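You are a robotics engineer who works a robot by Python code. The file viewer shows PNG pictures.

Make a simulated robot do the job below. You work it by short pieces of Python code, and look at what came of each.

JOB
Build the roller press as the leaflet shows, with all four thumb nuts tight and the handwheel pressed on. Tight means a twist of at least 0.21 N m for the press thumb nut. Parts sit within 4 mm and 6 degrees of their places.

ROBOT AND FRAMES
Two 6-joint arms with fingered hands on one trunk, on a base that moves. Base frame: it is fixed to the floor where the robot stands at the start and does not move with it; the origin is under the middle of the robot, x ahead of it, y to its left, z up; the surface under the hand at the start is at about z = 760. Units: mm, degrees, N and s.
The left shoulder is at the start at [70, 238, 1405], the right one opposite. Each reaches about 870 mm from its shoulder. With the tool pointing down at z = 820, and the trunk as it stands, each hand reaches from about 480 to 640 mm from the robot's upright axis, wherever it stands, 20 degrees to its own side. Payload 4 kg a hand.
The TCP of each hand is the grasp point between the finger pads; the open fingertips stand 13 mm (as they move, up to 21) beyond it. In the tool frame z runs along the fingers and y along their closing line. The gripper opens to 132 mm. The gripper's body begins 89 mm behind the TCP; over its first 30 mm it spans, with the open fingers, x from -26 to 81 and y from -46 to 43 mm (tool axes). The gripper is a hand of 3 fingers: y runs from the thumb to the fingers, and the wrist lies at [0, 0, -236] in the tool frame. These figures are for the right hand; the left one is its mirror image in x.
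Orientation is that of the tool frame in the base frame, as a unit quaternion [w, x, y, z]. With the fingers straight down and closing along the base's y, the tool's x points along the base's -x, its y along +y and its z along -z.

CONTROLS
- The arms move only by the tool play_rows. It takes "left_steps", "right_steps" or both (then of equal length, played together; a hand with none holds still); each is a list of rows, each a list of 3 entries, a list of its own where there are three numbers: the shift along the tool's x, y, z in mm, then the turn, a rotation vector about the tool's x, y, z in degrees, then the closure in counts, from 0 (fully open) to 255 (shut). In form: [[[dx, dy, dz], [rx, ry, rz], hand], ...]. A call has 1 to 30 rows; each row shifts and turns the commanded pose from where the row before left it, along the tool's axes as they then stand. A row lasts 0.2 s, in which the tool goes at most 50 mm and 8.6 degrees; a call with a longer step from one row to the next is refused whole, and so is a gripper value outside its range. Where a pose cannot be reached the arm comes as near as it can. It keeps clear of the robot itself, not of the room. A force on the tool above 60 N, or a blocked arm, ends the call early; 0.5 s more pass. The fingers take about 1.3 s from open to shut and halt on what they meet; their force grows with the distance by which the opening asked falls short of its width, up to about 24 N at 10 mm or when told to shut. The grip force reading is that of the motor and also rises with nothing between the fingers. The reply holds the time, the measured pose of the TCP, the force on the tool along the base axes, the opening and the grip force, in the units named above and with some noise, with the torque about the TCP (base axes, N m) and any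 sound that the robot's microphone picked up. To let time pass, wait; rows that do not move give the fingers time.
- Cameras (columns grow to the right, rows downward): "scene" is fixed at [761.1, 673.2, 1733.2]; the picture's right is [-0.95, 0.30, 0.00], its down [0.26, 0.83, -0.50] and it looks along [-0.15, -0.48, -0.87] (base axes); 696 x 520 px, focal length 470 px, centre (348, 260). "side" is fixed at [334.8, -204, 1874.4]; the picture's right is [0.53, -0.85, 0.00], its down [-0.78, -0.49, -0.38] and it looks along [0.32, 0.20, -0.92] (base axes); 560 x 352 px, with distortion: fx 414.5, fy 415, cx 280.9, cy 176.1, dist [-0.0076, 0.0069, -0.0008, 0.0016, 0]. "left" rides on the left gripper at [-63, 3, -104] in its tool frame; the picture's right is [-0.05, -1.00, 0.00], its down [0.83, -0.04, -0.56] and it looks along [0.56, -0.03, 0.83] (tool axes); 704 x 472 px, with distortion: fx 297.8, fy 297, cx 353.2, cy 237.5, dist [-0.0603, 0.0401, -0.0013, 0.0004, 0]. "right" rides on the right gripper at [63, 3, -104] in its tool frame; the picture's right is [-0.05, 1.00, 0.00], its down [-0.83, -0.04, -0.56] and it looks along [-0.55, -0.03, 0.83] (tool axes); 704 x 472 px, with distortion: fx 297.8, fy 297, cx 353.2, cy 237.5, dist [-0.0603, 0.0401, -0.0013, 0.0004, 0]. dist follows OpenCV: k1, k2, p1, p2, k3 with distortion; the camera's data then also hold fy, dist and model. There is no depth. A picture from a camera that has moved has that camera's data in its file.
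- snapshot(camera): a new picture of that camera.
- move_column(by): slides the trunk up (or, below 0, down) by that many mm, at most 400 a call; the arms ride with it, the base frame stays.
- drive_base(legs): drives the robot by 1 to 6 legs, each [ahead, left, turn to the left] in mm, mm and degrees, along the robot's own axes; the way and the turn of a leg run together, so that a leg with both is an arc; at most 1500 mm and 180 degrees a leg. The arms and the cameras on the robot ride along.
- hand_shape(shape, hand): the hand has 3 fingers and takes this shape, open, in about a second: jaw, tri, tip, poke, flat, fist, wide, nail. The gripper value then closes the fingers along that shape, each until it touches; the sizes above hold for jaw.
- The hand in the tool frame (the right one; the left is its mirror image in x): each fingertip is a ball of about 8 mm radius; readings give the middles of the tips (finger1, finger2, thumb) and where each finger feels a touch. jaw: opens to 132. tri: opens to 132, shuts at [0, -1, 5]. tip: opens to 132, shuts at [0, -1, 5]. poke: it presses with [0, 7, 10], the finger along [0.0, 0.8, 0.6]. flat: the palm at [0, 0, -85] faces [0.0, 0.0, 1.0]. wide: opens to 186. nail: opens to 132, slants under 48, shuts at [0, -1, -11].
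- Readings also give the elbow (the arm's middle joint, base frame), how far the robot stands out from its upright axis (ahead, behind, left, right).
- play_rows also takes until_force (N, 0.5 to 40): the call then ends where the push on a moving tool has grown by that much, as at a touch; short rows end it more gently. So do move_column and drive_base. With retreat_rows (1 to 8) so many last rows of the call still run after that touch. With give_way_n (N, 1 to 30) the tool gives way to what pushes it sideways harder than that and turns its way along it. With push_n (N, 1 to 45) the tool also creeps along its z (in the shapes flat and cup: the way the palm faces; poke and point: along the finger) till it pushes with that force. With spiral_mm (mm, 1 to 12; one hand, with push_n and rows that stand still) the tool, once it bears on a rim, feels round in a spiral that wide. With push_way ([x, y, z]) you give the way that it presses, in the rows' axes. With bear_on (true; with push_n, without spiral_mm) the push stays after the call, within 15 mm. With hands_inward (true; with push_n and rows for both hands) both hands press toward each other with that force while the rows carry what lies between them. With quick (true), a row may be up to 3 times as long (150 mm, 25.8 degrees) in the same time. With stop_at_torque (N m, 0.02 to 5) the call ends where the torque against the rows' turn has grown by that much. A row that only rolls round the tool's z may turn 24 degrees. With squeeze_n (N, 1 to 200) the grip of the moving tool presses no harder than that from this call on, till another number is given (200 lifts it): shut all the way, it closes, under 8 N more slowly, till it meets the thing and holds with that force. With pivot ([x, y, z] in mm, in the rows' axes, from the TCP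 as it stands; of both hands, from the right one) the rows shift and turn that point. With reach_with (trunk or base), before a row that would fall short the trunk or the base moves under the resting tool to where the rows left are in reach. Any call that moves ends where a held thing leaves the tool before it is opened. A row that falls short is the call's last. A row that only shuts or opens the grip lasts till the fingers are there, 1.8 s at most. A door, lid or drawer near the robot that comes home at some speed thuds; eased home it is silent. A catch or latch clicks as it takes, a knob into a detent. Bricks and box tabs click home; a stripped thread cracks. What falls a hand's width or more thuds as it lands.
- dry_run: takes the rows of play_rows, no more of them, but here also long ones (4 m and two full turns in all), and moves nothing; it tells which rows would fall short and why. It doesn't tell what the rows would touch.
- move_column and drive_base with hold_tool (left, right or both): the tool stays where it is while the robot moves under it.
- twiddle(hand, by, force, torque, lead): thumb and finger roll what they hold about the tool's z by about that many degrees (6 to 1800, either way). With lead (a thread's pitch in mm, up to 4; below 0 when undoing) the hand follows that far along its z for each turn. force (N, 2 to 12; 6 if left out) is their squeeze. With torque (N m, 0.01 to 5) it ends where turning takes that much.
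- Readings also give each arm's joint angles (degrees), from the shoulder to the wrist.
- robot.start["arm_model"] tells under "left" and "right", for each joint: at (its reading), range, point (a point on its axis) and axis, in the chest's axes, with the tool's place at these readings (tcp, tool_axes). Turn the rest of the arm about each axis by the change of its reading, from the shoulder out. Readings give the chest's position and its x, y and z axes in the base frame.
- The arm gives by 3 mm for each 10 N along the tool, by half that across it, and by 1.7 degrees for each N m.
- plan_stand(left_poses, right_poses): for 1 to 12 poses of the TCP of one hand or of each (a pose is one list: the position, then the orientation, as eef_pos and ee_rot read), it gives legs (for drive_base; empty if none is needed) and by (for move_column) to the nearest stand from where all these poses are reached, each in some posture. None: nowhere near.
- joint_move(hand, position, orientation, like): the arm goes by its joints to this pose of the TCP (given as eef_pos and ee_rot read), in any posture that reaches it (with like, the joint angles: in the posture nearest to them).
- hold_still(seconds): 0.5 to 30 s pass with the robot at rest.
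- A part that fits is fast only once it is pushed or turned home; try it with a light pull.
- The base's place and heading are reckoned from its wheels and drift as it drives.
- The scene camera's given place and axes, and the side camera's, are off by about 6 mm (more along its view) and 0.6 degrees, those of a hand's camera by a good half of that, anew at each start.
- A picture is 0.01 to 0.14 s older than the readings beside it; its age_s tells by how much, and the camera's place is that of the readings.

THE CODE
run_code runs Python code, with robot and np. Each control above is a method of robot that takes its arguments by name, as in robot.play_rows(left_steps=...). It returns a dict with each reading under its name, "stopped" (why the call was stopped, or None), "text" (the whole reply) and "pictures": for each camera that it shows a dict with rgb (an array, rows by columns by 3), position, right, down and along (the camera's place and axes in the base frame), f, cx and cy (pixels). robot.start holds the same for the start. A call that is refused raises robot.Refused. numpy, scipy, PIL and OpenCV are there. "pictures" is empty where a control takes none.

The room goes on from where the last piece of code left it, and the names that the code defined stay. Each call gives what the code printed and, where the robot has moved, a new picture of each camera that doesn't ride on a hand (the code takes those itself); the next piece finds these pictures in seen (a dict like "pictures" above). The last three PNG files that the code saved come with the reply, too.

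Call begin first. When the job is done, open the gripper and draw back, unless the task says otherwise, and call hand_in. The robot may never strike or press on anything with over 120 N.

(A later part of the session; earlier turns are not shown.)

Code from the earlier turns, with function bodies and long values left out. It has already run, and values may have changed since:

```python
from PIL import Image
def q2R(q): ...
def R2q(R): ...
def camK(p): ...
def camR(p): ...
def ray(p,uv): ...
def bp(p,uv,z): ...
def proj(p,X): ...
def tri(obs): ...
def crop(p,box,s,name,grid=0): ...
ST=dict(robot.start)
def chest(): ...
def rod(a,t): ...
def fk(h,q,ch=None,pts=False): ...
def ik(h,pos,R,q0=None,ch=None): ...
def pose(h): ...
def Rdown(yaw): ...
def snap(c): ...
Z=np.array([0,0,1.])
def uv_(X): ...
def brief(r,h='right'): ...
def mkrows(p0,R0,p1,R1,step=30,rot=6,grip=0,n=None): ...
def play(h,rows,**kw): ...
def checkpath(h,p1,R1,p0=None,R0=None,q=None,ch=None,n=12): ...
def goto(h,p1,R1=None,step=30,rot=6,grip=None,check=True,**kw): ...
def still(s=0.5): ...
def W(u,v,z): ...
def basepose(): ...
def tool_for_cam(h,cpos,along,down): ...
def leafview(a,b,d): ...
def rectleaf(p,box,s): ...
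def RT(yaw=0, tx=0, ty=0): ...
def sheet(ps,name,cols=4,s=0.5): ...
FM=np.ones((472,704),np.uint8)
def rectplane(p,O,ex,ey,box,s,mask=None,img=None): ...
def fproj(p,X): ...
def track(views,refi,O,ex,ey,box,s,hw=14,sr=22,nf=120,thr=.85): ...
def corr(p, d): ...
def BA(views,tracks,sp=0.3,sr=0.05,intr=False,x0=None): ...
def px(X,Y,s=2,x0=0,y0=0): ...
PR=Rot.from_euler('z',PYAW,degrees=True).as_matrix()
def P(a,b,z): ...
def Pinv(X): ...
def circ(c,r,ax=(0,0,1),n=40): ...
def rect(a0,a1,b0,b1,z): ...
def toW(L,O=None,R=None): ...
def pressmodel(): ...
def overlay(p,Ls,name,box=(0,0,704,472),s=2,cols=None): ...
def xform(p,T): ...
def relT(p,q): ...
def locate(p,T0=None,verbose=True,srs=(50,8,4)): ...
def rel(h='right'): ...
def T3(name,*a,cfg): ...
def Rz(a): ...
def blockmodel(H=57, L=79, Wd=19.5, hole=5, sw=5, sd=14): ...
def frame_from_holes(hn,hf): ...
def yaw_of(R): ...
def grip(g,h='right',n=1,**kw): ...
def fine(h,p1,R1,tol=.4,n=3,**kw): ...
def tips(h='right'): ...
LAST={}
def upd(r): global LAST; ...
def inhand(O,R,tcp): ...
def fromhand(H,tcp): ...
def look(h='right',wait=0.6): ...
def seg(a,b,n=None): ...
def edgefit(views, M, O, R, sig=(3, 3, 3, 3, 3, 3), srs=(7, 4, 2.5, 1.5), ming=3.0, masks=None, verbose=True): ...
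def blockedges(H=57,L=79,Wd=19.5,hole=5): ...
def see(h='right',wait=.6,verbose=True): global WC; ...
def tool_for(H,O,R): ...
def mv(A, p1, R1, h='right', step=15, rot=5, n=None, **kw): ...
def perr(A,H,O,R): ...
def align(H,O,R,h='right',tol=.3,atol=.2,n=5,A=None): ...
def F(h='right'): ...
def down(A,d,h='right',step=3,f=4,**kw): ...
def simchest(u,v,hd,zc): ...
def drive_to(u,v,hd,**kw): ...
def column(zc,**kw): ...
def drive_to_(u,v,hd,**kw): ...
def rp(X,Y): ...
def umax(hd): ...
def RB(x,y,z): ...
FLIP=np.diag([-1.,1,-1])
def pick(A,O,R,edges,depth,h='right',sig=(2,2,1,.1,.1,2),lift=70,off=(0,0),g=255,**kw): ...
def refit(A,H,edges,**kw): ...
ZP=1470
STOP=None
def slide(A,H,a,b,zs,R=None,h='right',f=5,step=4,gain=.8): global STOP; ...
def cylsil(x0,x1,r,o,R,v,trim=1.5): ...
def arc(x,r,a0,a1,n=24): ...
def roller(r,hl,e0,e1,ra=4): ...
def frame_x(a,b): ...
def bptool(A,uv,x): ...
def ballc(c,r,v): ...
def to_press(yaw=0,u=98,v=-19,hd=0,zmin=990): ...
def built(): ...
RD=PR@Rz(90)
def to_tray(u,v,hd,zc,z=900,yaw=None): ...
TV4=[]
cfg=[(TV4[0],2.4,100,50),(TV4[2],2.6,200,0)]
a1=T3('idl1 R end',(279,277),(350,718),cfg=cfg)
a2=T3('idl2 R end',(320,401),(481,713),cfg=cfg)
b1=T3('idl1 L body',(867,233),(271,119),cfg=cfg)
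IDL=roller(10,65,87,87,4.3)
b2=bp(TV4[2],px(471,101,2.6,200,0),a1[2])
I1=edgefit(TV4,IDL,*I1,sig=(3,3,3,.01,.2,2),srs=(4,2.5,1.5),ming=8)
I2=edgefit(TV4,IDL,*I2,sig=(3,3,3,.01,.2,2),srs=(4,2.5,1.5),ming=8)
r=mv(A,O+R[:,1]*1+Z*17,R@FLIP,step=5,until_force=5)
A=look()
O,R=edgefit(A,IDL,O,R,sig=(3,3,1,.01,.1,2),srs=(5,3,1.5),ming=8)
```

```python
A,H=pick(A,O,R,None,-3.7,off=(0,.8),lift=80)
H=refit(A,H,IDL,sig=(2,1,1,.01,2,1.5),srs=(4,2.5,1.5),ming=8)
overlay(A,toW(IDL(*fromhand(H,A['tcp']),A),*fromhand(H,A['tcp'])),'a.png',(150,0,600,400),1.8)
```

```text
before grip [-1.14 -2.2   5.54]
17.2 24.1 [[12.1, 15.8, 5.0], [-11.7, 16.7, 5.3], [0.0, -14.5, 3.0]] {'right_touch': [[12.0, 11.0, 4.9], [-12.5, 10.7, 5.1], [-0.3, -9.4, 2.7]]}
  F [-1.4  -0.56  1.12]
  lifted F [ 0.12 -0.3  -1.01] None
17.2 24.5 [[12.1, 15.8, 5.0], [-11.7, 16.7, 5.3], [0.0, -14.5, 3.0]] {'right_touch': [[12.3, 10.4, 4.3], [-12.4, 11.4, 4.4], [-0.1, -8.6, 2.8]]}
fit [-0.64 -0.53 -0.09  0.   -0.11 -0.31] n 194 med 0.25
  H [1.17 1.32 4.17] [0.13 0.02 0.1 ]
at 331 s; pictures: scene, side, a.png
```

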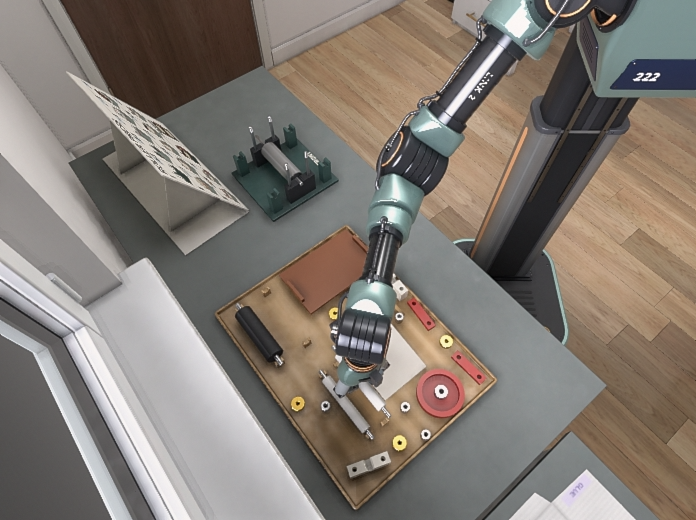

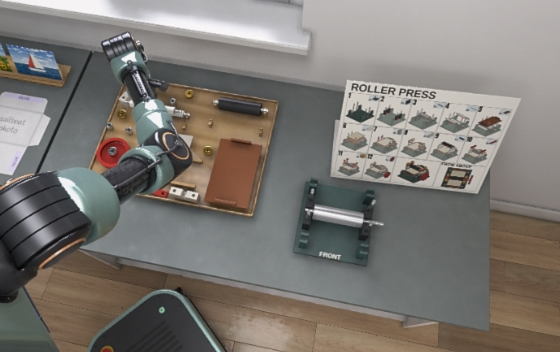

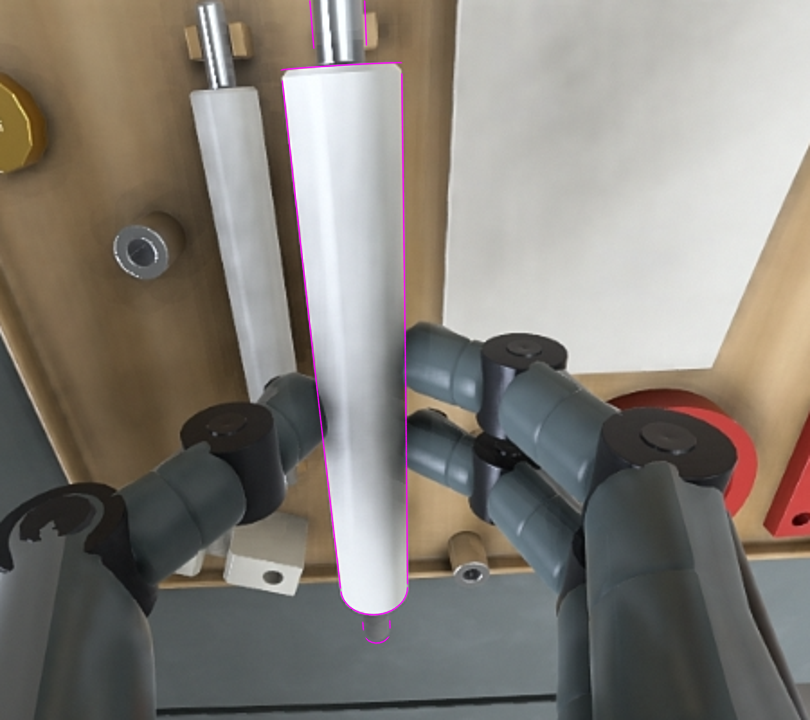

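```python
to_press(yaw=-60)
RI_=PR@Rz(-90)
r=mv(see(),*tool_for(H,P(77.6,0,180),RI_),rot=7);A=see()
H=refit(A,H,IDL,sig=(2,1,1,.01,2,1.5),srs=(4,2.5,1.5),ming=8)
r=mv(A,*tool_for(H,P(77.6,0,82),RI_),step=12,until_force=5);brief(r);A=see()
print(perr(A,H,P(77.6,0,82),RI_),ST['right_joint angles'])
overlay(A,built()+toW(IDL(*fromhand(H,A['tcp']),A),*fromhand(H,A['tcp'])),'a.png',s=1.6)
```

```text
base [105.39 -14.9    0.  ] -0.3 None
t=340.8 stop=None p=[ 679.2 -164.9  989.2] uvz=[ 572.9  -400.36  989.2 ] F=[0.1, -0.3, -0.9] T=[0.03, 0.0, 0.01] w=17.0 g=23.7
   right_touch [[12.6, 10.7, 4.7], [-10.9, 11.3, 4.9], [0.0, -9.9, 3.1]]
[12.0, 23.9, 0.0, 89.4, 23.6, -101.9, -30.8]
locate n 97 med 0.06 shift at tcp [-1.97 -1.31  0.02] rot [-0.04 -0.02 -0.08]
locate n 62 med 0.08 shift at tcp [-0.78 -3.14 -0.53] rot [ 0.03 -0.15 -0.11]
fit [ 0.29 -0.22 -0.08 -0.    0.32  0.  ] n 205 med 0.22
  H [0.88 1.1  4.25] [0.13 0.34 0.1 ]
t=349.9 stop=None p=[ 758.2 -124.4  859.3] uvz=[ 661.22 -391.32  859.3 ] F=[0.4, 0.0, -0.2] T=[0.0, 0.0, 0.02] w=17.0 g=24.2
   right_touch [[11.4, 11.1, 3.0], [-11.6, 11.0, 4.3], [0.6, -8.9, 3.6]]
locate n 26 med 0.08 shift at tcp [-1.59 -3.46  0.81] rot [-0.08 -0.08 -0.06]
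(array([-0.78, -0.75, -0.3 ]), array([-0.23, -0.05,  0.13])) [38.2, 12.3, 0.0, 28.3, 10.0, -67.2, -12.8]
at 351 s; pictures: scene, side, a.png
```

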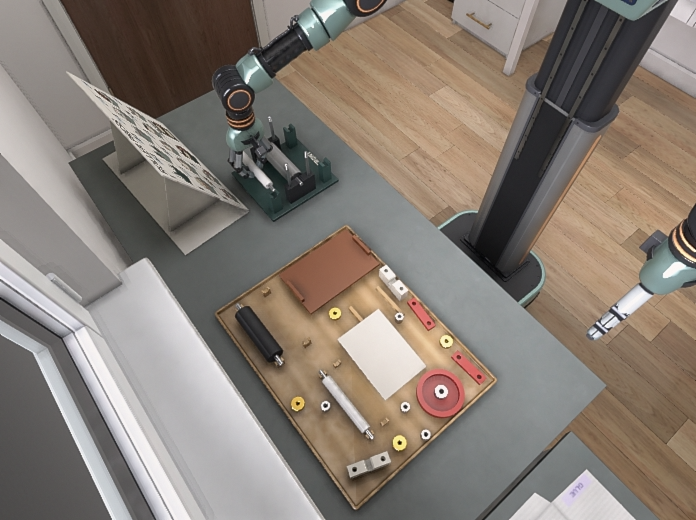

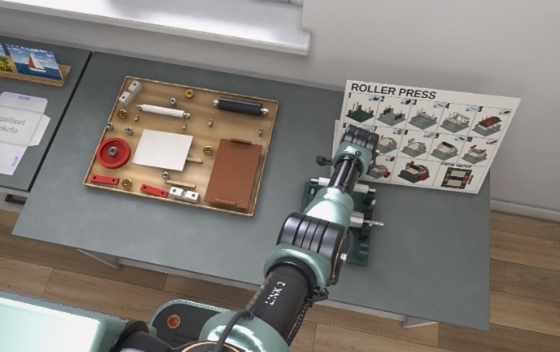

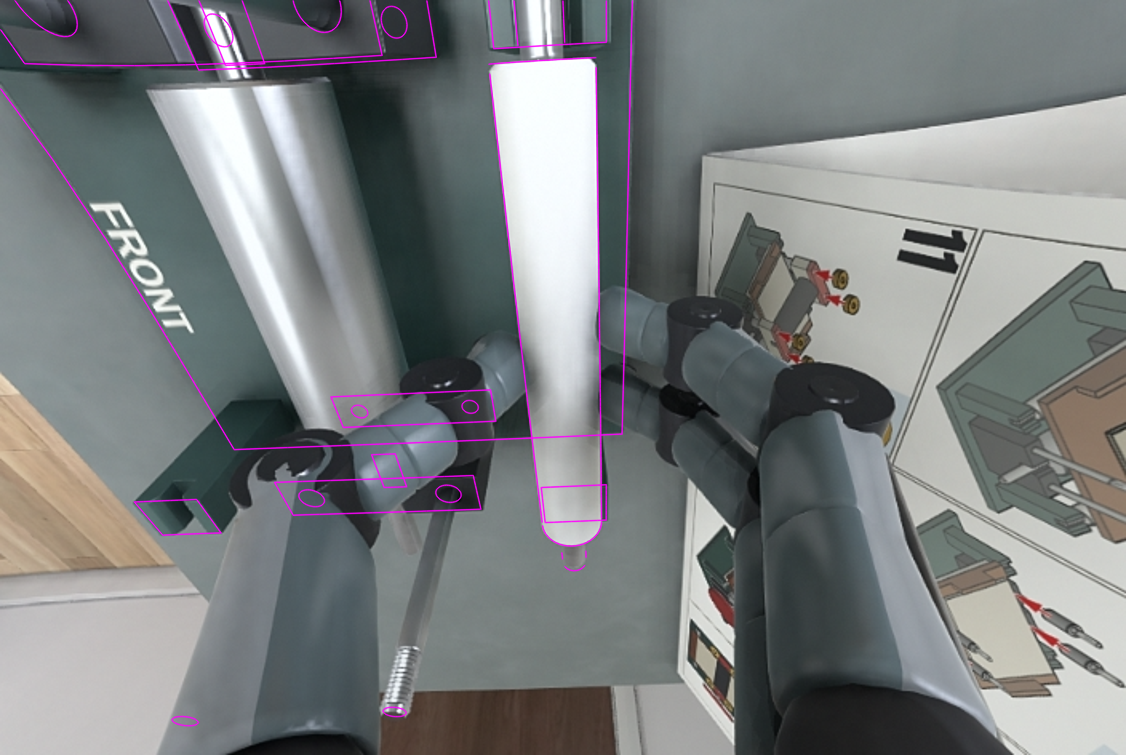

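```python
column(1410,hold_tool='right');A=see()
A=slide(A,H,77.6,0,[74,63],R=RI_,f=3.5,step=3)
if not STOP: A=slide(A,H,77.6,0,[55],R=RI_,f=2.5,step=1.5)
overlay(A,built()+toW(IDL(*fromhand(H,A['tcp']),A),*fromhand(H,A['tcp'])),'a.png',(150,0,600,400),1.8)
```

```text
locate n 26 med 0.1 shift at tcp [-1.59 -3.46  0.85] rot [-0.07 -0.06 -0.06]
z 74  F [ 0.17  0.03 -1.  ] err [-0.01  0.1  -1.57] [ 0.14 -0.18 -0.34]
z 63  F [ 0.45  0.18 -0.58] err [0.09 0.26 1.12] [-0.13  0.15  0.08]
z 55 STOP [ 1.21 -0.48  0.4 ] F [1.59 0.37 0.32] err [0.08 0.36 3.15] [-0.12  0.17  0.12]
at 359 s; pictures: scene, side, a.png
```

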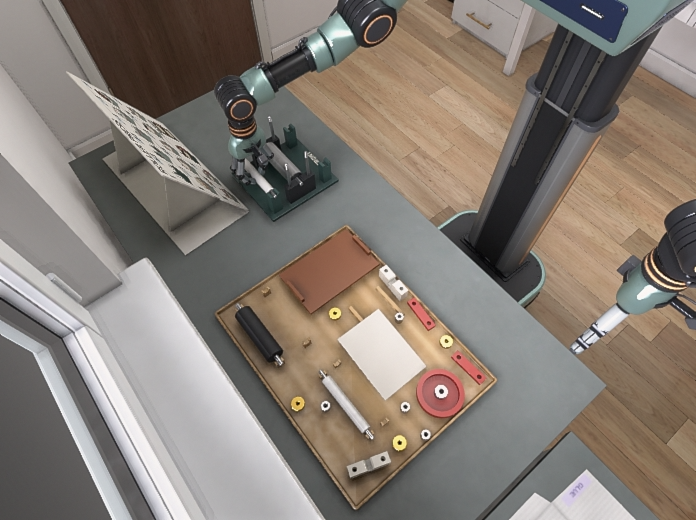

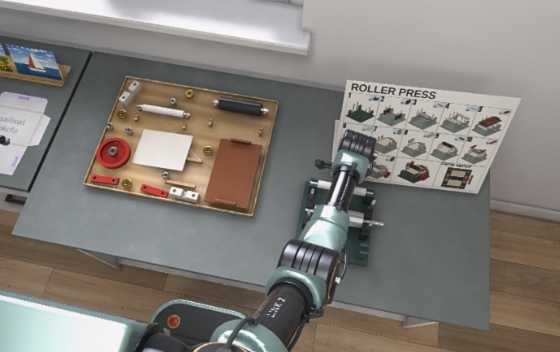

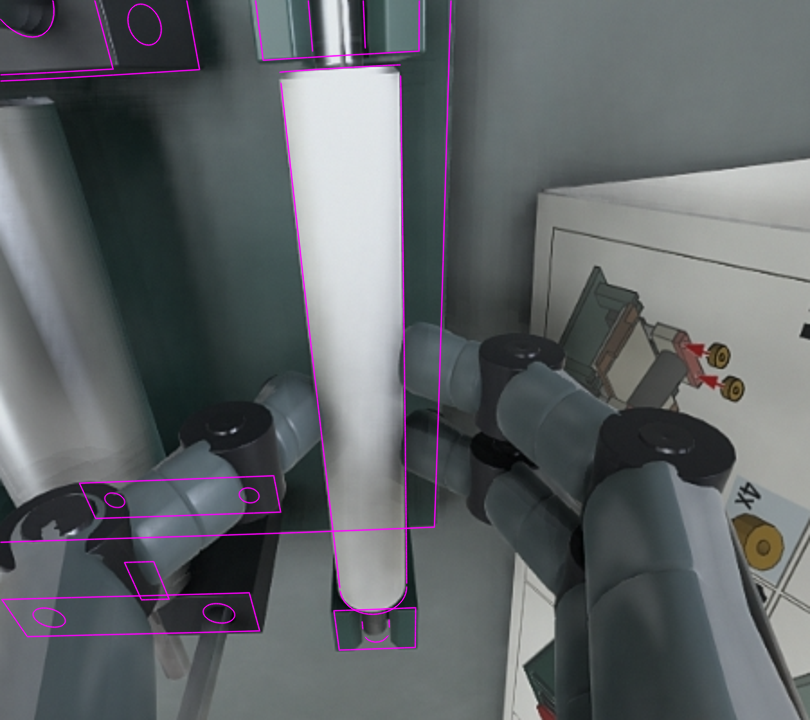

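```python
r=grip(200,n=2);brief(r)
r=mv(A,A['tcp'][0]+Z*70,A['tcp'][1],step=15)
column(ZP);r=goto('right',P(0,0,205),RT(-60),rot=8)
to_tray(98,120,50,1370,z=880,yaw=60)
O,R=I2[0],I2[1]@Rz(180)
r=goto('right',O+Z*45+R[:,0]*5,R@FLIP,rot=8);r=grip(206,n=2);brief(r)
A=look()
O,R=edgefit(A,IDL,O,R,sig=(5,5,1,.01,.1,2),srs=(12,7,3,1.5),ming=8);print(uv_(O),yaw_of(R))
overlay(A,toW(IDL(O,R,A),O,R),'a.png',(150,0,600,400),1.8)
```

```text
t=360.8 stop=None p=[ 758.  -122.7  834.8] uvz=[ 661.65 -389.66  834.8 ] F=[0.9, 0.2, 0.4] T=[0.0, 0.01, -0.01] w=29.1 g=0.0
base [ 87.51 114.32   0.  ] 50.4 None
t=373.1 stop=None p=[556.8 483.6 879.4] uvz=[694.43 248.31 879.4 ] F=[0.6, 1.5, 0.2] T=[-0.01, -0.02, -0.02] w=29.1 g=0.0
[13.6, 22.9, 0.0, 85.8, 22.8, -99.9, -101.3]
t=376.2 stop=None p=[698.8 473.5 822.2] uvz=[823.07 187.32 822.2 ] F=[0.2, 0.0, -0.1] T=[0.0, 0.0, 0.01] w=24.0 g=0.0
fit [ 0.59  2.37  0.39 -0.    0.04  0.  ] n 222 med 0.24
[822.31 184.16 779.  ] 91.0595303439039
at 377 s; pictures: scene, side, a.png
```

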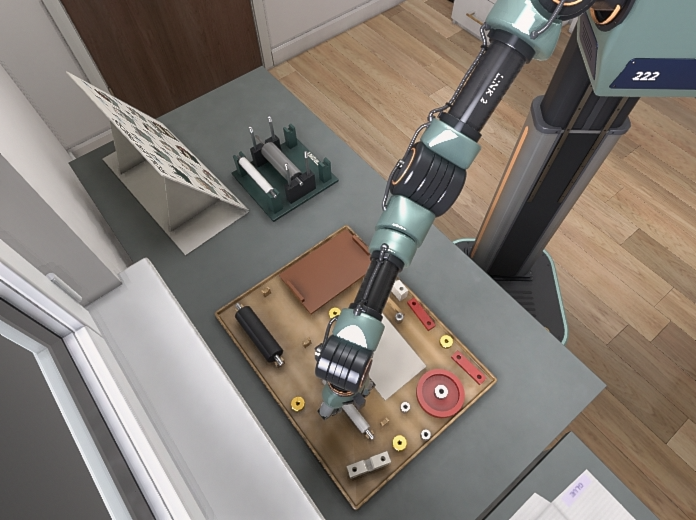

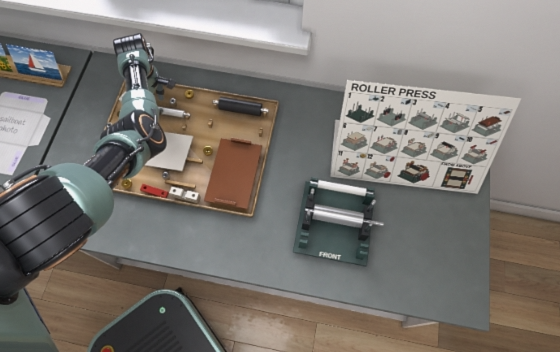

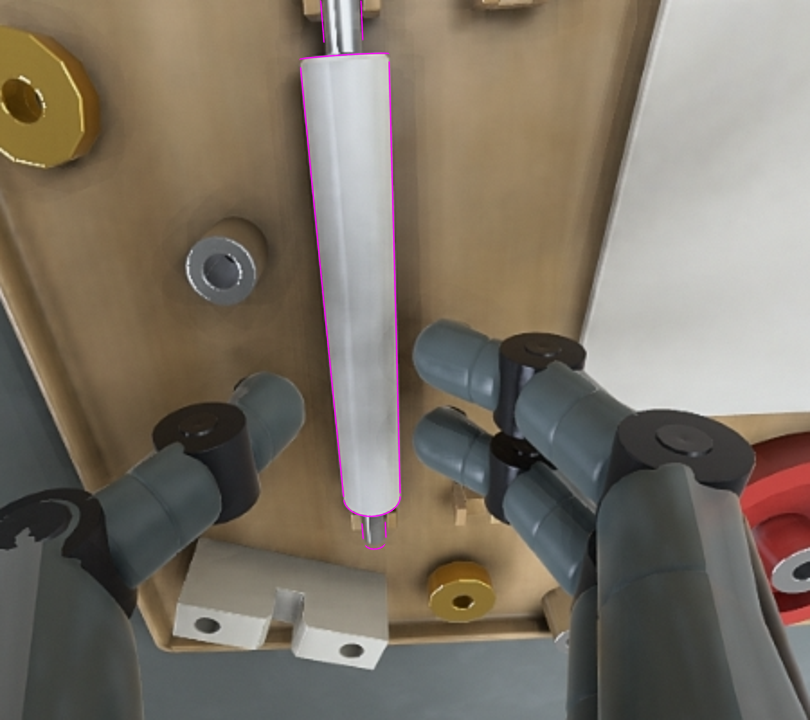

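```python
r=mv(A,O+R[:,0]*4+Z*22,R@FLIP,step=8);A=look()
O,R=edgefit(A,IDL,O,R,sig=(3,3,1,.01,.1,2),srs=(5,3,1.5),ming=8)
A,H=pick(A,O,R,IDL,-3.7,off=(4,.5),lift=80,sig=(2,2,1,.01,.1,1))
H=refit(A,H,IDL,sig=(2,1,1,.01,2,1.5),srs=(4,2.5,1.5),ming=8)
to_press(yaw=-60)
r=mv(see(),*tool_for(H,P(-77.6,0,180),RI_),rot=7);A=see()
H=refit(A,H,IDL,sig=(2,1,1,.01,2,1.5),srs=(4,2.5,1.5),ming=8)
r=mv(A,*tool_for(H,P(-77.6,0,82),RI_),step=12,until_force=5);brief(r);A=see()
print(perr(A,H,P(-77.6,0,82),RI_),ST['right_joint angles'])
overlay(A,built()+toW(IDL(*fromhand(H,A['tcp']),A),*fromhand(H,A['tcp'])),'a.png',s=1.6)
```

```text
fit [ 0.67 -1.06  1.72 -0.    0.45  0.  ] n 215 med 0.2
fit [ 0.14  0.55 -0.83 -0.    0.01 -0.03] n 224 med 0.23
  before grip [-0.6  -0.32  7.13]
17.0 24.5 [[11.6, 15.0, 5.0], [-12.1, 14.8, 5.6], [0.6, -15.1, 2.7]] {'right_touch': [[12.2, 9.6, 4.3], [-12.1, 10.3, 4.2], [0.1, -9.7, 2.3]]}
  F [0.07 0.15 0.09]
  lifted F [-0.27 -0.04 -0.78] None
16.1 24.5 [[11.6, 15.0, 5.0], [-12.1, 14.8, 5.6], [-0.2, -16.7, 2.7]] {'right_touch': [[12.0, 9.7, 4.3], [-12.5, 10.2, 4.0], [-0.3, -9.8, 1.8]]}
fit [-0.12  1.32  1.39 -0.   -0.33 -0.15] n 201 med 0.24
  H [3.43 0.28 1.91] [-0.12 -0.43 -0.11]
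base [102.98 -17.5    0.  ] 0.2 None
t=398.2 stop=None p=[ 682.7 -160.2  991.9] uvz=[ 577.87 -397.25  991.9 ] F=[0.6, -0.1, -0.9] T=[0.01, 0.0, 0.0] w=15.3 g=23.5
   right_touch [[11.6, 8.9, 4.1], [-12.3, 8.7, 3.7], [-0.4, -10.8, 3.2]]
[11.8, 24.6, 0.0, 89.9, 24.2, -102.0, -30.2]
locate n 96 med 0.06 shift at tcp [-1.   -2.21 -0.36] rot [-0.05 -0.02 -0.23]
locate n 67 med 0.06 shift at tcp [-0.22 -1.14 -0.23] rot [ 0.   -0.08 -0.16]
fit [ 0.24 -0.61  0.2  -0.    0.44  0.01] n 204 med 0.25
  H [ 3.19 -0.33  1.71] [-0.12  0.01 -0.13]
t=406.0 stop=None p=[ 616.1 -183.2  855.8] uvz=[ 507.47 -394.48  855.8 ] F=[0.6, 0.9, -1.0] T=[0.01, 0.03, -0.01] w=15.8 g=24.2
   right_touch [[11.5, 9.5, 4.7], [-11.9, 9.2, 4.0], [-0.4, -10.1, 3.8]]
locate n 14 med 0.04 shift at tcp [-0.31 -0.77  0.14] rot [-0.03 -0.03 -0.09]
(array([-0.42, -0.78,  0.28]), array([ 0.03, -0.15, -0.2 ])) [-0.8, 21.2, 0.0, 81.0, 21.5, -80.7, -3.2]
at 407 s; pictures: scene, side, a.png
```

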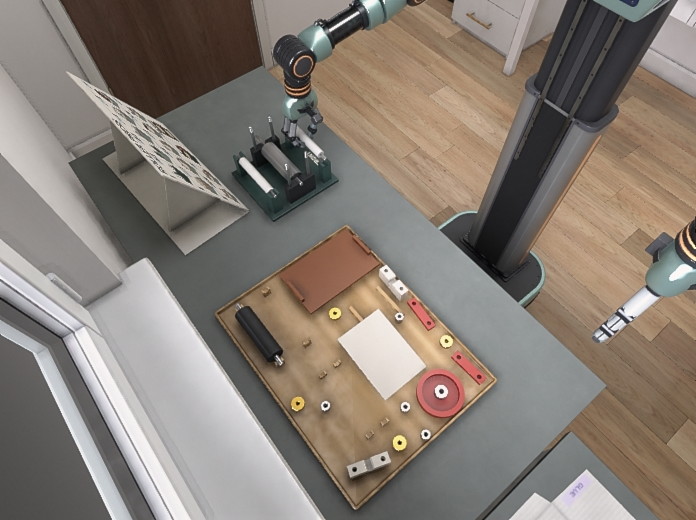

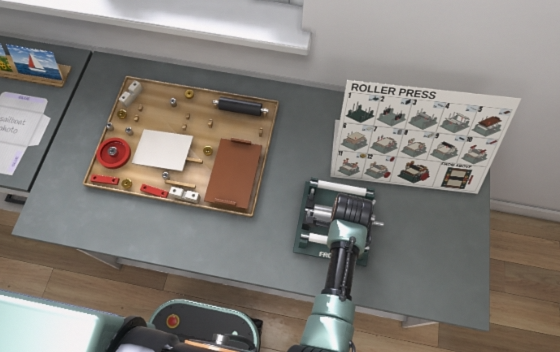

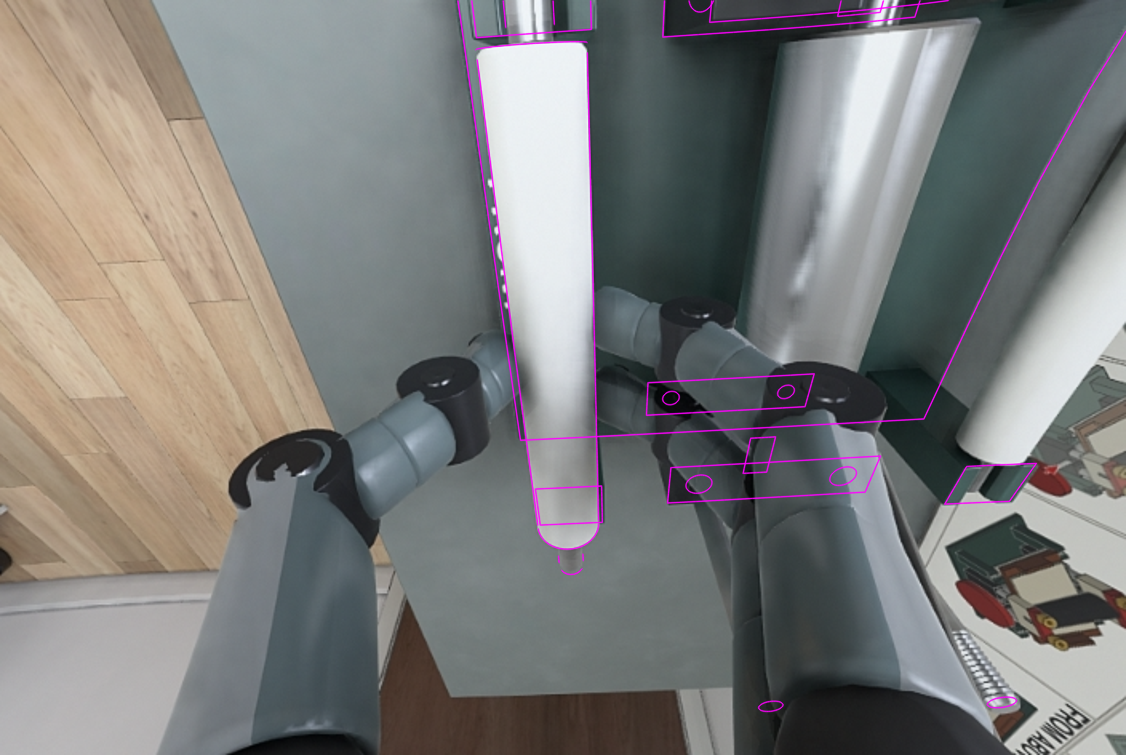

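```python
A=slide(A,H,-77.9,0,[73,63],R=RI_,f=3.5,step=3)
if not STOP: A=slide(A,H,-77.9,0,[55],R=RI_,f=2.5,step=1.5)
z_=Pinv(fromhand(H,A['tcp'])[0])[2];print(z_)
assert z_<60.5
r=grip(200,n=2)
r=mv(A,A['tcp'][0]+Z*140,A['tcp'][1],step=15)
r=goto('right',P(-15,0,215),RT(0),rot=8);r=grip(0,n=2)
A=see()
for a in(-77.8,77.8):
    o,r_=edgefit(A,IDL,P(a,0,57.5),RD,sig=(2,1,2,.01,.5,1),srs=(3,2,1.5),ming=8,masks=FM);print(Pinv(o))
overlay(A,built()+toW(IDL(P(-77.8,0,57.5),RD,A),P(-77.8,0,57.5),RD)+toW(IDL(P(77.8,0,57.5),RD,A),P(77.8,0,57.5),RD),'a.png',(130,0,580,290),2.4)
```

```text
z 73  F [-0.29 -0.06 -0.93] err [0.26 0.64 0.46] [-0.   -0.16 -0.3 ]
locate: too few 7
z 63  F [-0.09 -0.18 -0.59] err [ 1.67  1.98 -0.55] [0.22 0.18 0.14]
locate: too few 5
z 55 STOP [1.76 0.37 0.4 ] F [ 2.   -0.72 -0.32] err [-2.14  0.01  3.22] [-0.05 -0.02  0.02]
58.21651450868205
locate n 116 med 0.05 shift at tcp [-1.26 -2.52  0.94] rot [ 0.07  0.04 -0.14]
fit [ 0.5  -0.15 -1.37  0.   -0.02 -0.03] n 220 med 0.24
[-77.65   0.5   56.13]
fit [ 0.52 -1.29 -1.78 -0.    0.07 -0.04] n 242 med 0.25
[79.09  0.52 55.72]
at 422 s; pictures: scene, side, a.png
```

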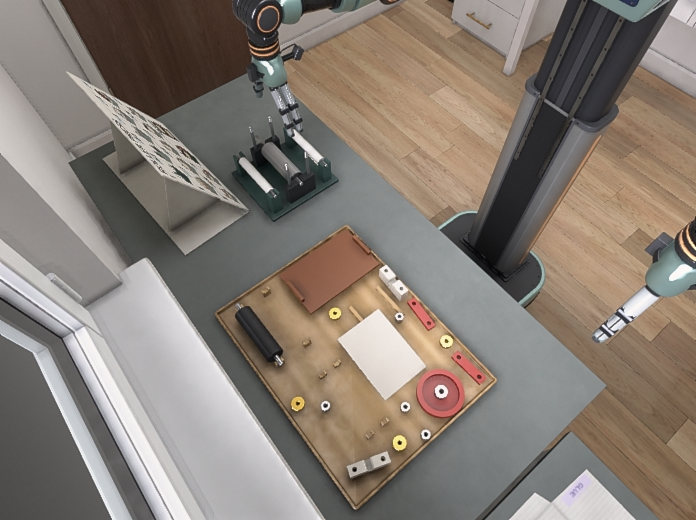

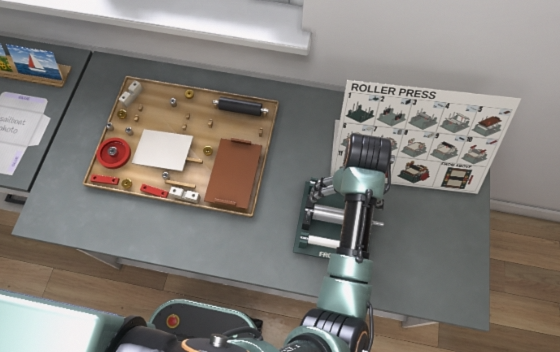

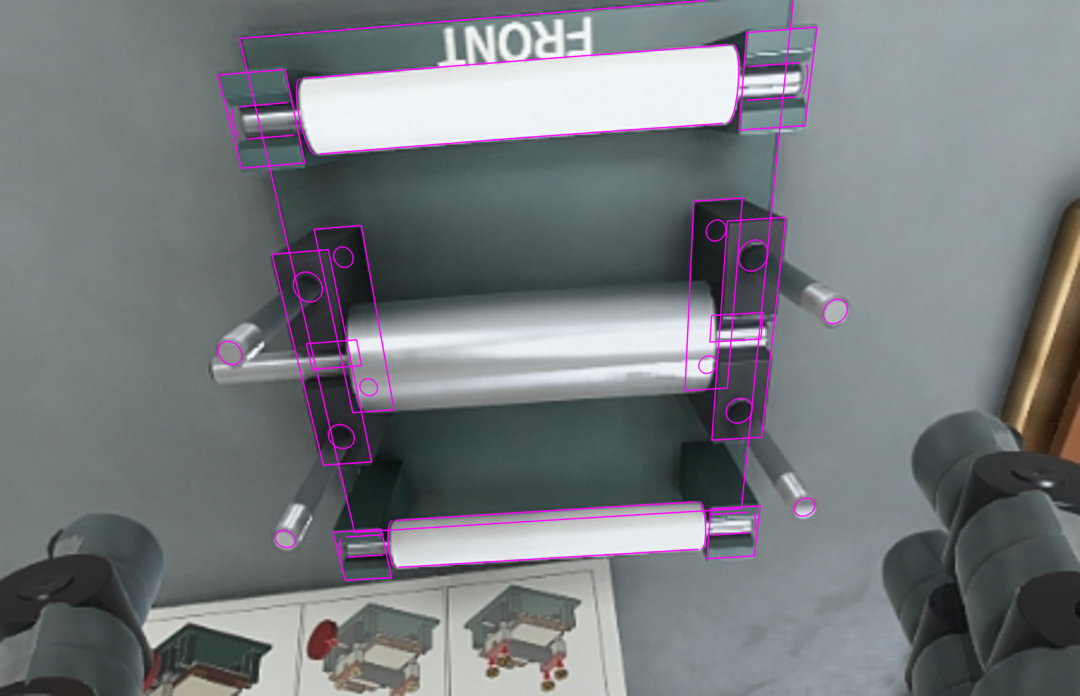

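```python
to_tray(98,-19,33,1400,z=900,yaw=0)
TV5=[]
for u,v,z,y in [(620,-77,900,0),(667,-140,850,70),(667,-10,850,-90)]:
    r=goto('right',W(u,v,z),RT(y),rot=8)
    if r['stopped']: brief(r);break
    TV5.append(look());print(ST['right_joint angles'])
crop(TV5[0],(150,0,550,330),2.6,'a.png',20);crop(TV5[1],(0,0,704,330),2,'b.png',20);crop(TV5[2],(0,0,704,330),2,'c.png',20)
```

```text
base [ 94.73 -21.05   0.  ] 33.4 None
t=427.4 stop=None p=[691.5 182.7 915.8] uvz=[710.63 -80.97 915.8 ] F=[-0.7, -1.0, -0.2] T=[0.02, -0.02, 0.02] w=131.0 g=0.0
[12.5, 24.7, 0.0, 88.0, 24.5, -100.7, -57.8]
[-2.1, 21.6, 0.0, 104.7, 21.9, -101.6, -51.5]
[-1.5, 30.1, 0.0, 90.1, 30.0, -88.5, -126.5]
[11.1, 10.0, 0.0, 82.9, 9.9, -93.8, 32.1]
at 437 s; pictures: scene, side, a.png, b.png, c.png
```

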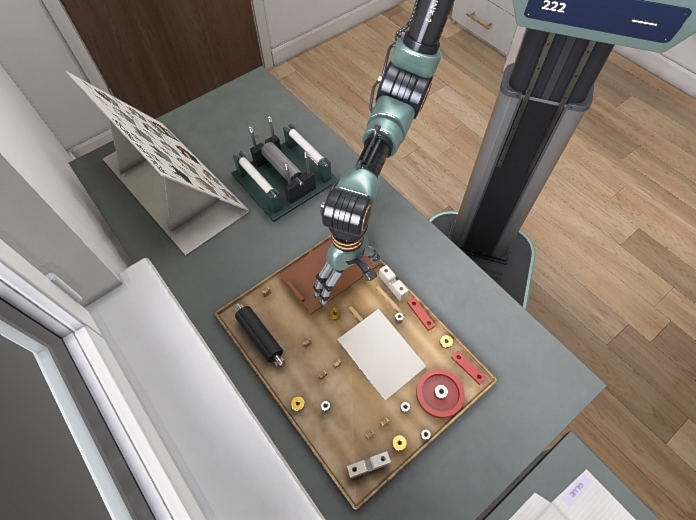

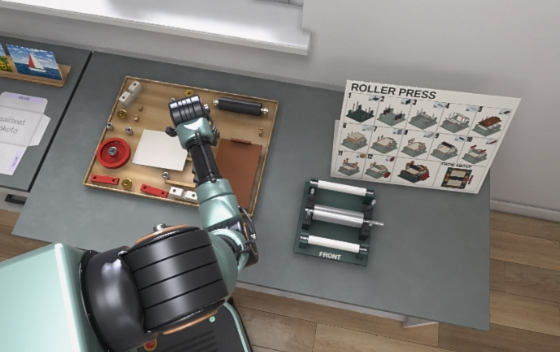

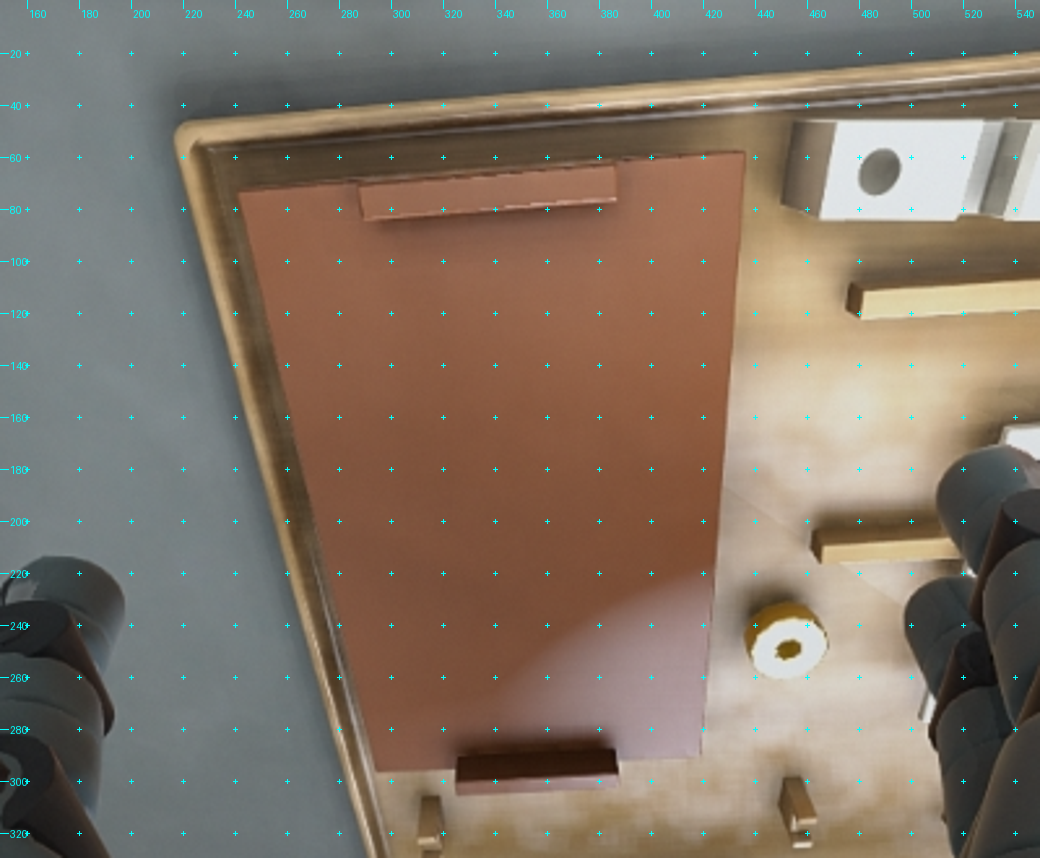

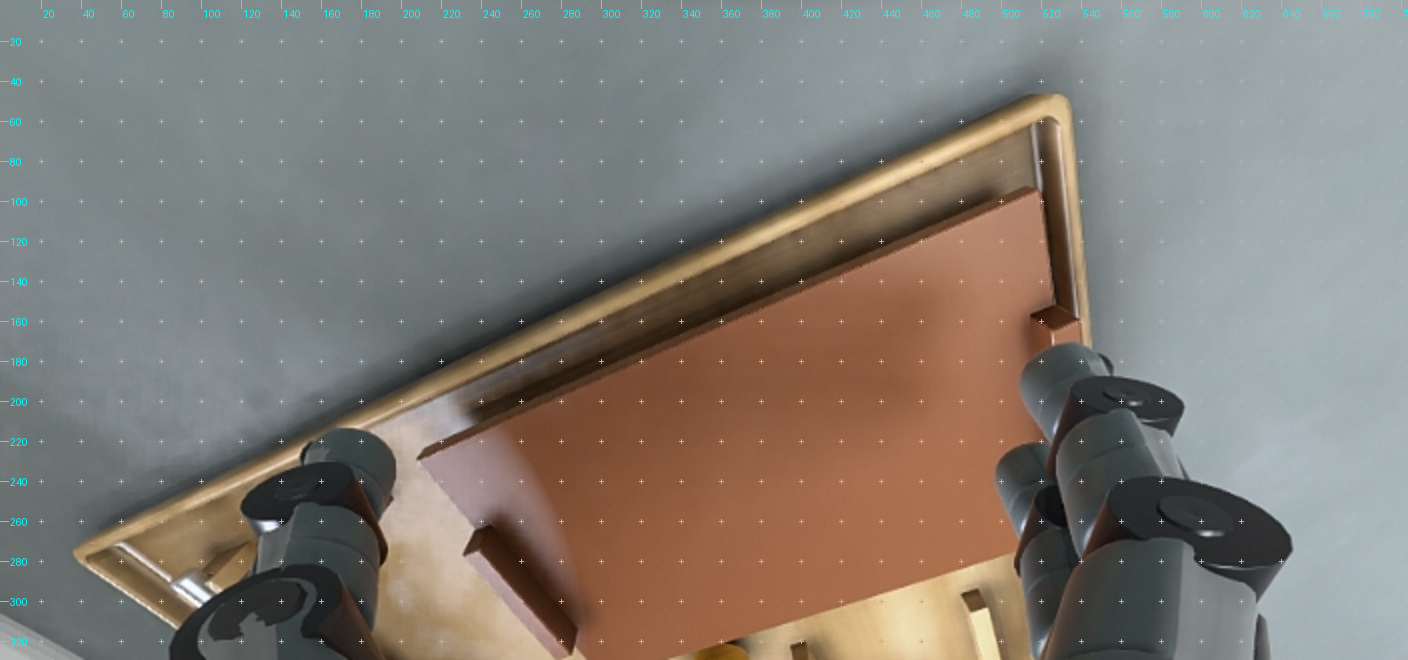

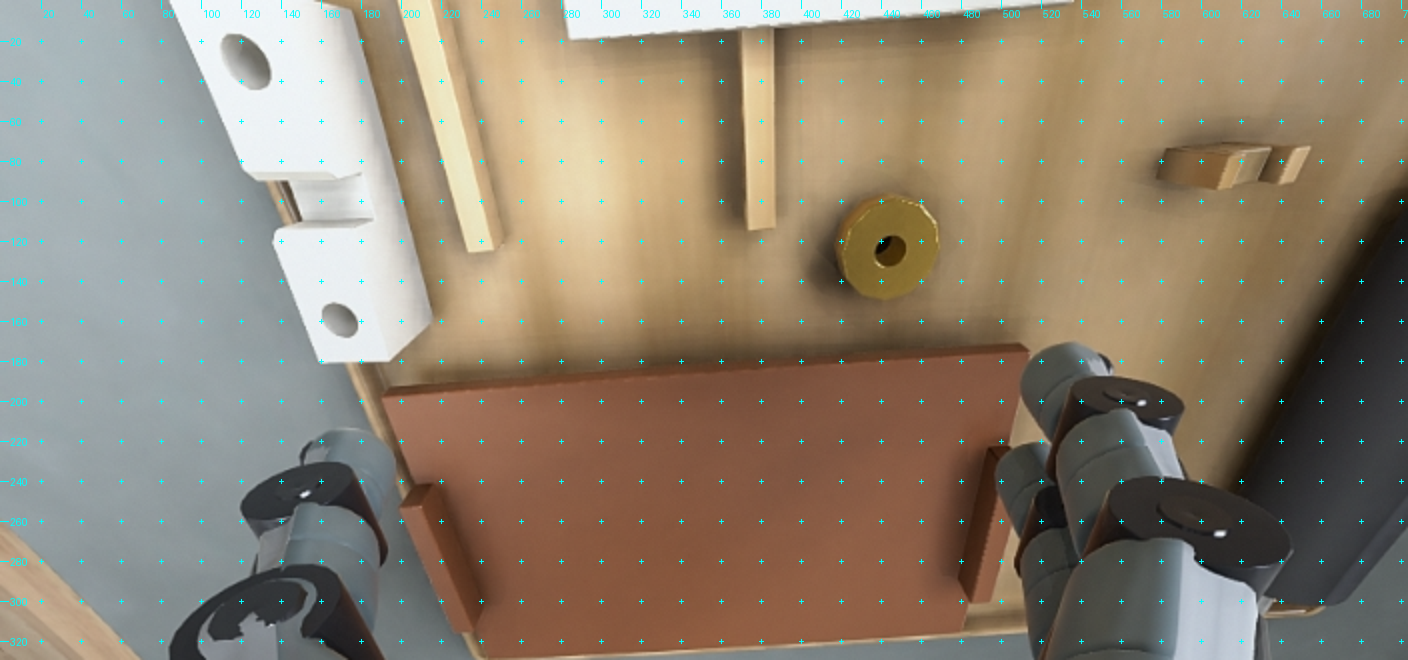

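```python
cfg=[(TV5[0],2.6,150,0),(TV5[1],2,0,0),(TV5[2],2,0,0)]
NR=T3('NR',(239,193),(1040,191),(486,656),cfg=cfg);NL=T3('NL',(745,153),None,(382,396),cfg=cfg)
FL=T3('FL',(702,756),None,(1029,351),cfg=cfg);FR=T3('FR',(376,771),(416,459),(962,631),cfg=cfg)
print([np.linalg.norm(a-b).round(1) for a,b in[(NR,NL),(NL,FL),(FL,FR),(FR,NR)]])
T3('rim corner',(183,130),(1058,103),None,cfg=cfg);T3('floor corner',(205,149),(1033,124),None,cfg=cfg)
def bedmodel(L=100,Wd=61,T=8,full=False):
    M=[seg((-L,-Wd,0),(-L,-33,0)),seg((-L,33,0),(-L,Wd,0)),seg((L,-Wd,0),(L,-33,0)),seg((L,33,0),(L,Wd,0)),seg((-L,-Wd,0),(L,-Wd,0),70),seg((-L,Wd,0),(L,Wd,0),70)]
    if full: M+=[rect(-L,L,-Wd,Wd,-T),rect(-L,-L+8,-30,30,12),rect(L-8,L,-30,30,12)]
    return M
O=(NR+NL+FL+FR)/4;R=frame_x((NR+NL)/2,(FL+FR)/2)
a=overlay(TV5[2],toW(bedmodel(full=True),O,R),None,(170,150,530,340),3.5);b=overlay(TV5[1],toW(bedmodel(full=True),O,R),None,(190,70,550,260),3.5)
Image.fromarray(np.vstack([a,b])).save('a.png')
```

```text
NR [ 568.22 -143.08  788.1 ] [1.98, 1.55, 0.98]
NL [567.16 -20.09 787.31] [0.24, 0.23]
FL [764.94 -16.34 788.81] [0.39, 0.67]
FR [ 767.7  -140.59  787.52] [0.74, 0.86, 1.15]
[np.float64(123.0), np.float64(197.8), np.float64(124.3), np.float64(199.5)]
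rim corner [ 555.43 -158.57  774.73] [0.22, 0.3]
floor corner [ 560.01 -155.46  770.76] [0.19, 0.24]
at 437 s; pictures: a.png
```

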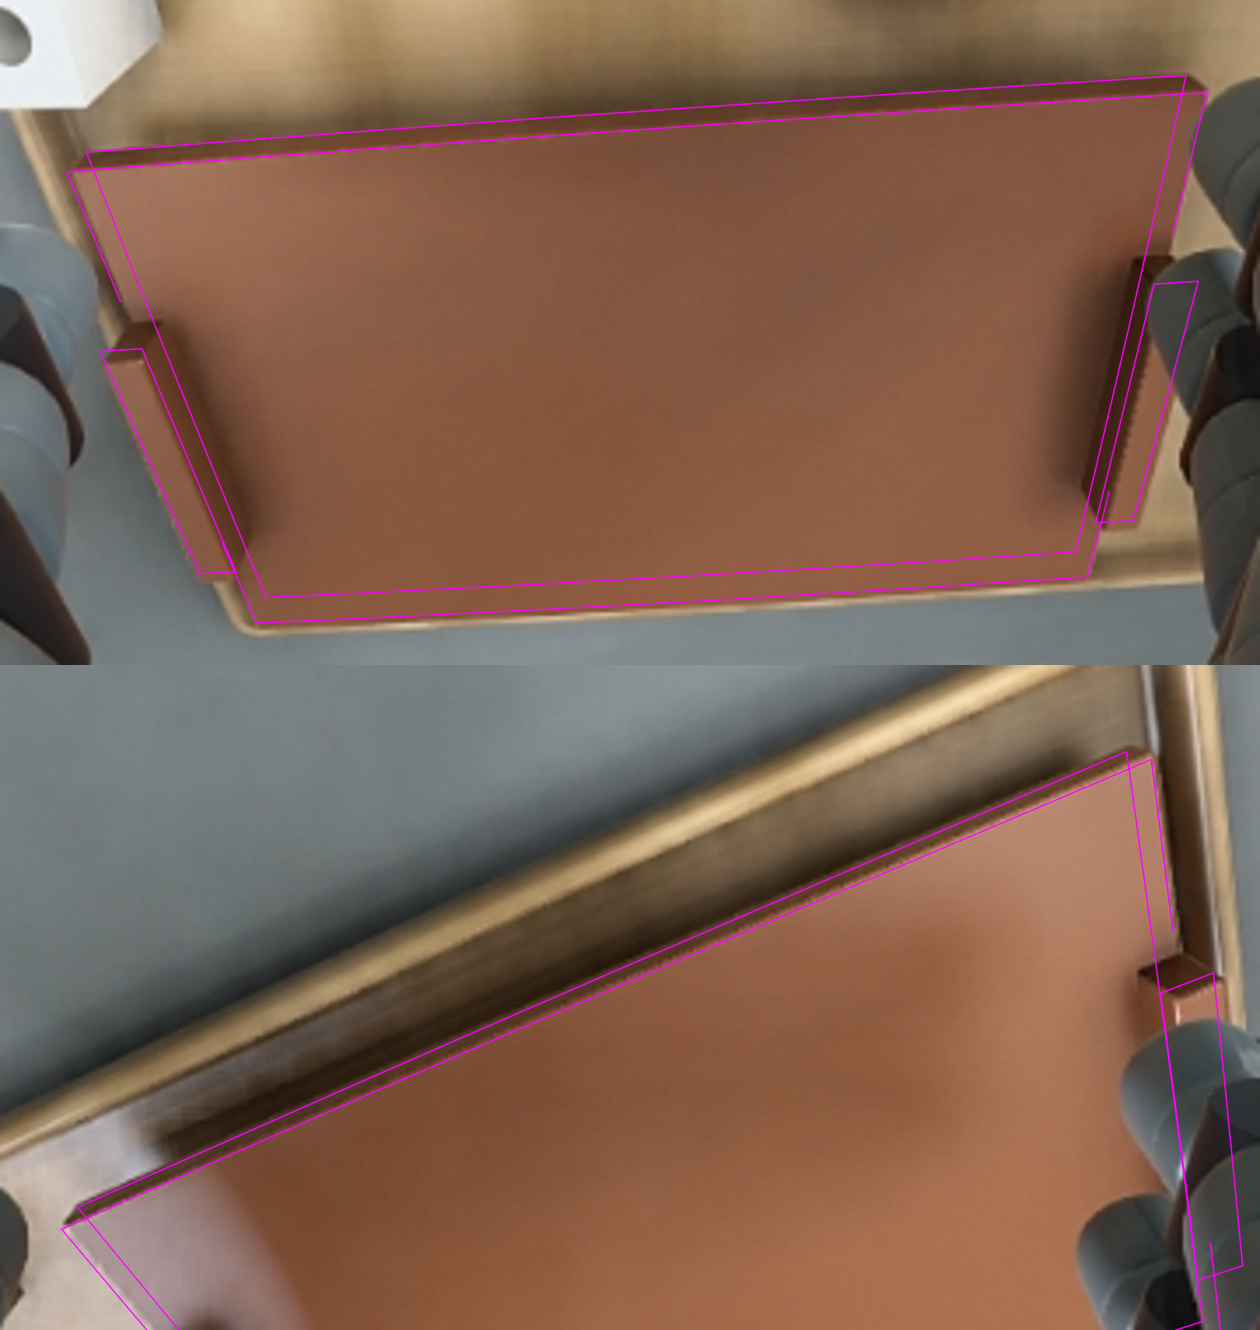

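```python
BED=bedmodel(99.5,61.5)
O,R=edgefit(TV5[0],BED,O,R,sig=(2,2,1,.05,.05,1),srs=(4,2.5,1.5));print(uv_(O),yaw_of(R))
r=goto('right',O+Z*70,RT(-30),rot=8);r=goto('right',O+Z*30+R[:,1]*1.5,R@FLIP,rot=8);brief(r);tips()
A=look()
O,R=edgefit(A,BED,O,R,sig=(2,2,1,.05,.05,1),srs=(5,3,1.5),masks=FM);print(uv_(O),yaw_of(R),A['tcp'][1].T@(O-A['tcp'][0]))
overlay(A,toW(bedmodel(99.5,61.5,full=True),O,R),'a.png',s=1.6)
```

```text
fit [ 0.45 -0.17  1.54  0.    0.94  0.05] n 216 med 0.32
[667.45 -80.19 789.47] 0.951339739400634
t=440.6 stop=None p=[650.  170.9 819.2] uvz=[667.68 -76.89 819.2 ] F=[0.6, -0.1, 0.5] T=[0.02, 0.01, 0.0] w=131.0 g=0.1
131.0 0.1 [[12.0, 74.0, 4.4], [-12.2, 74.5, 5.6], [0.1, -74.7, 3.6]] {}
fit [-4.13  0.41  1.21 -0.02 -1.46 -0.33] n 158 med 0.29
[663.33 -79.85 790.74] 0.6256602037790735 [ 4.77 -2.42 29.76]
at 441 s; pictures: scene, side, a.png
```

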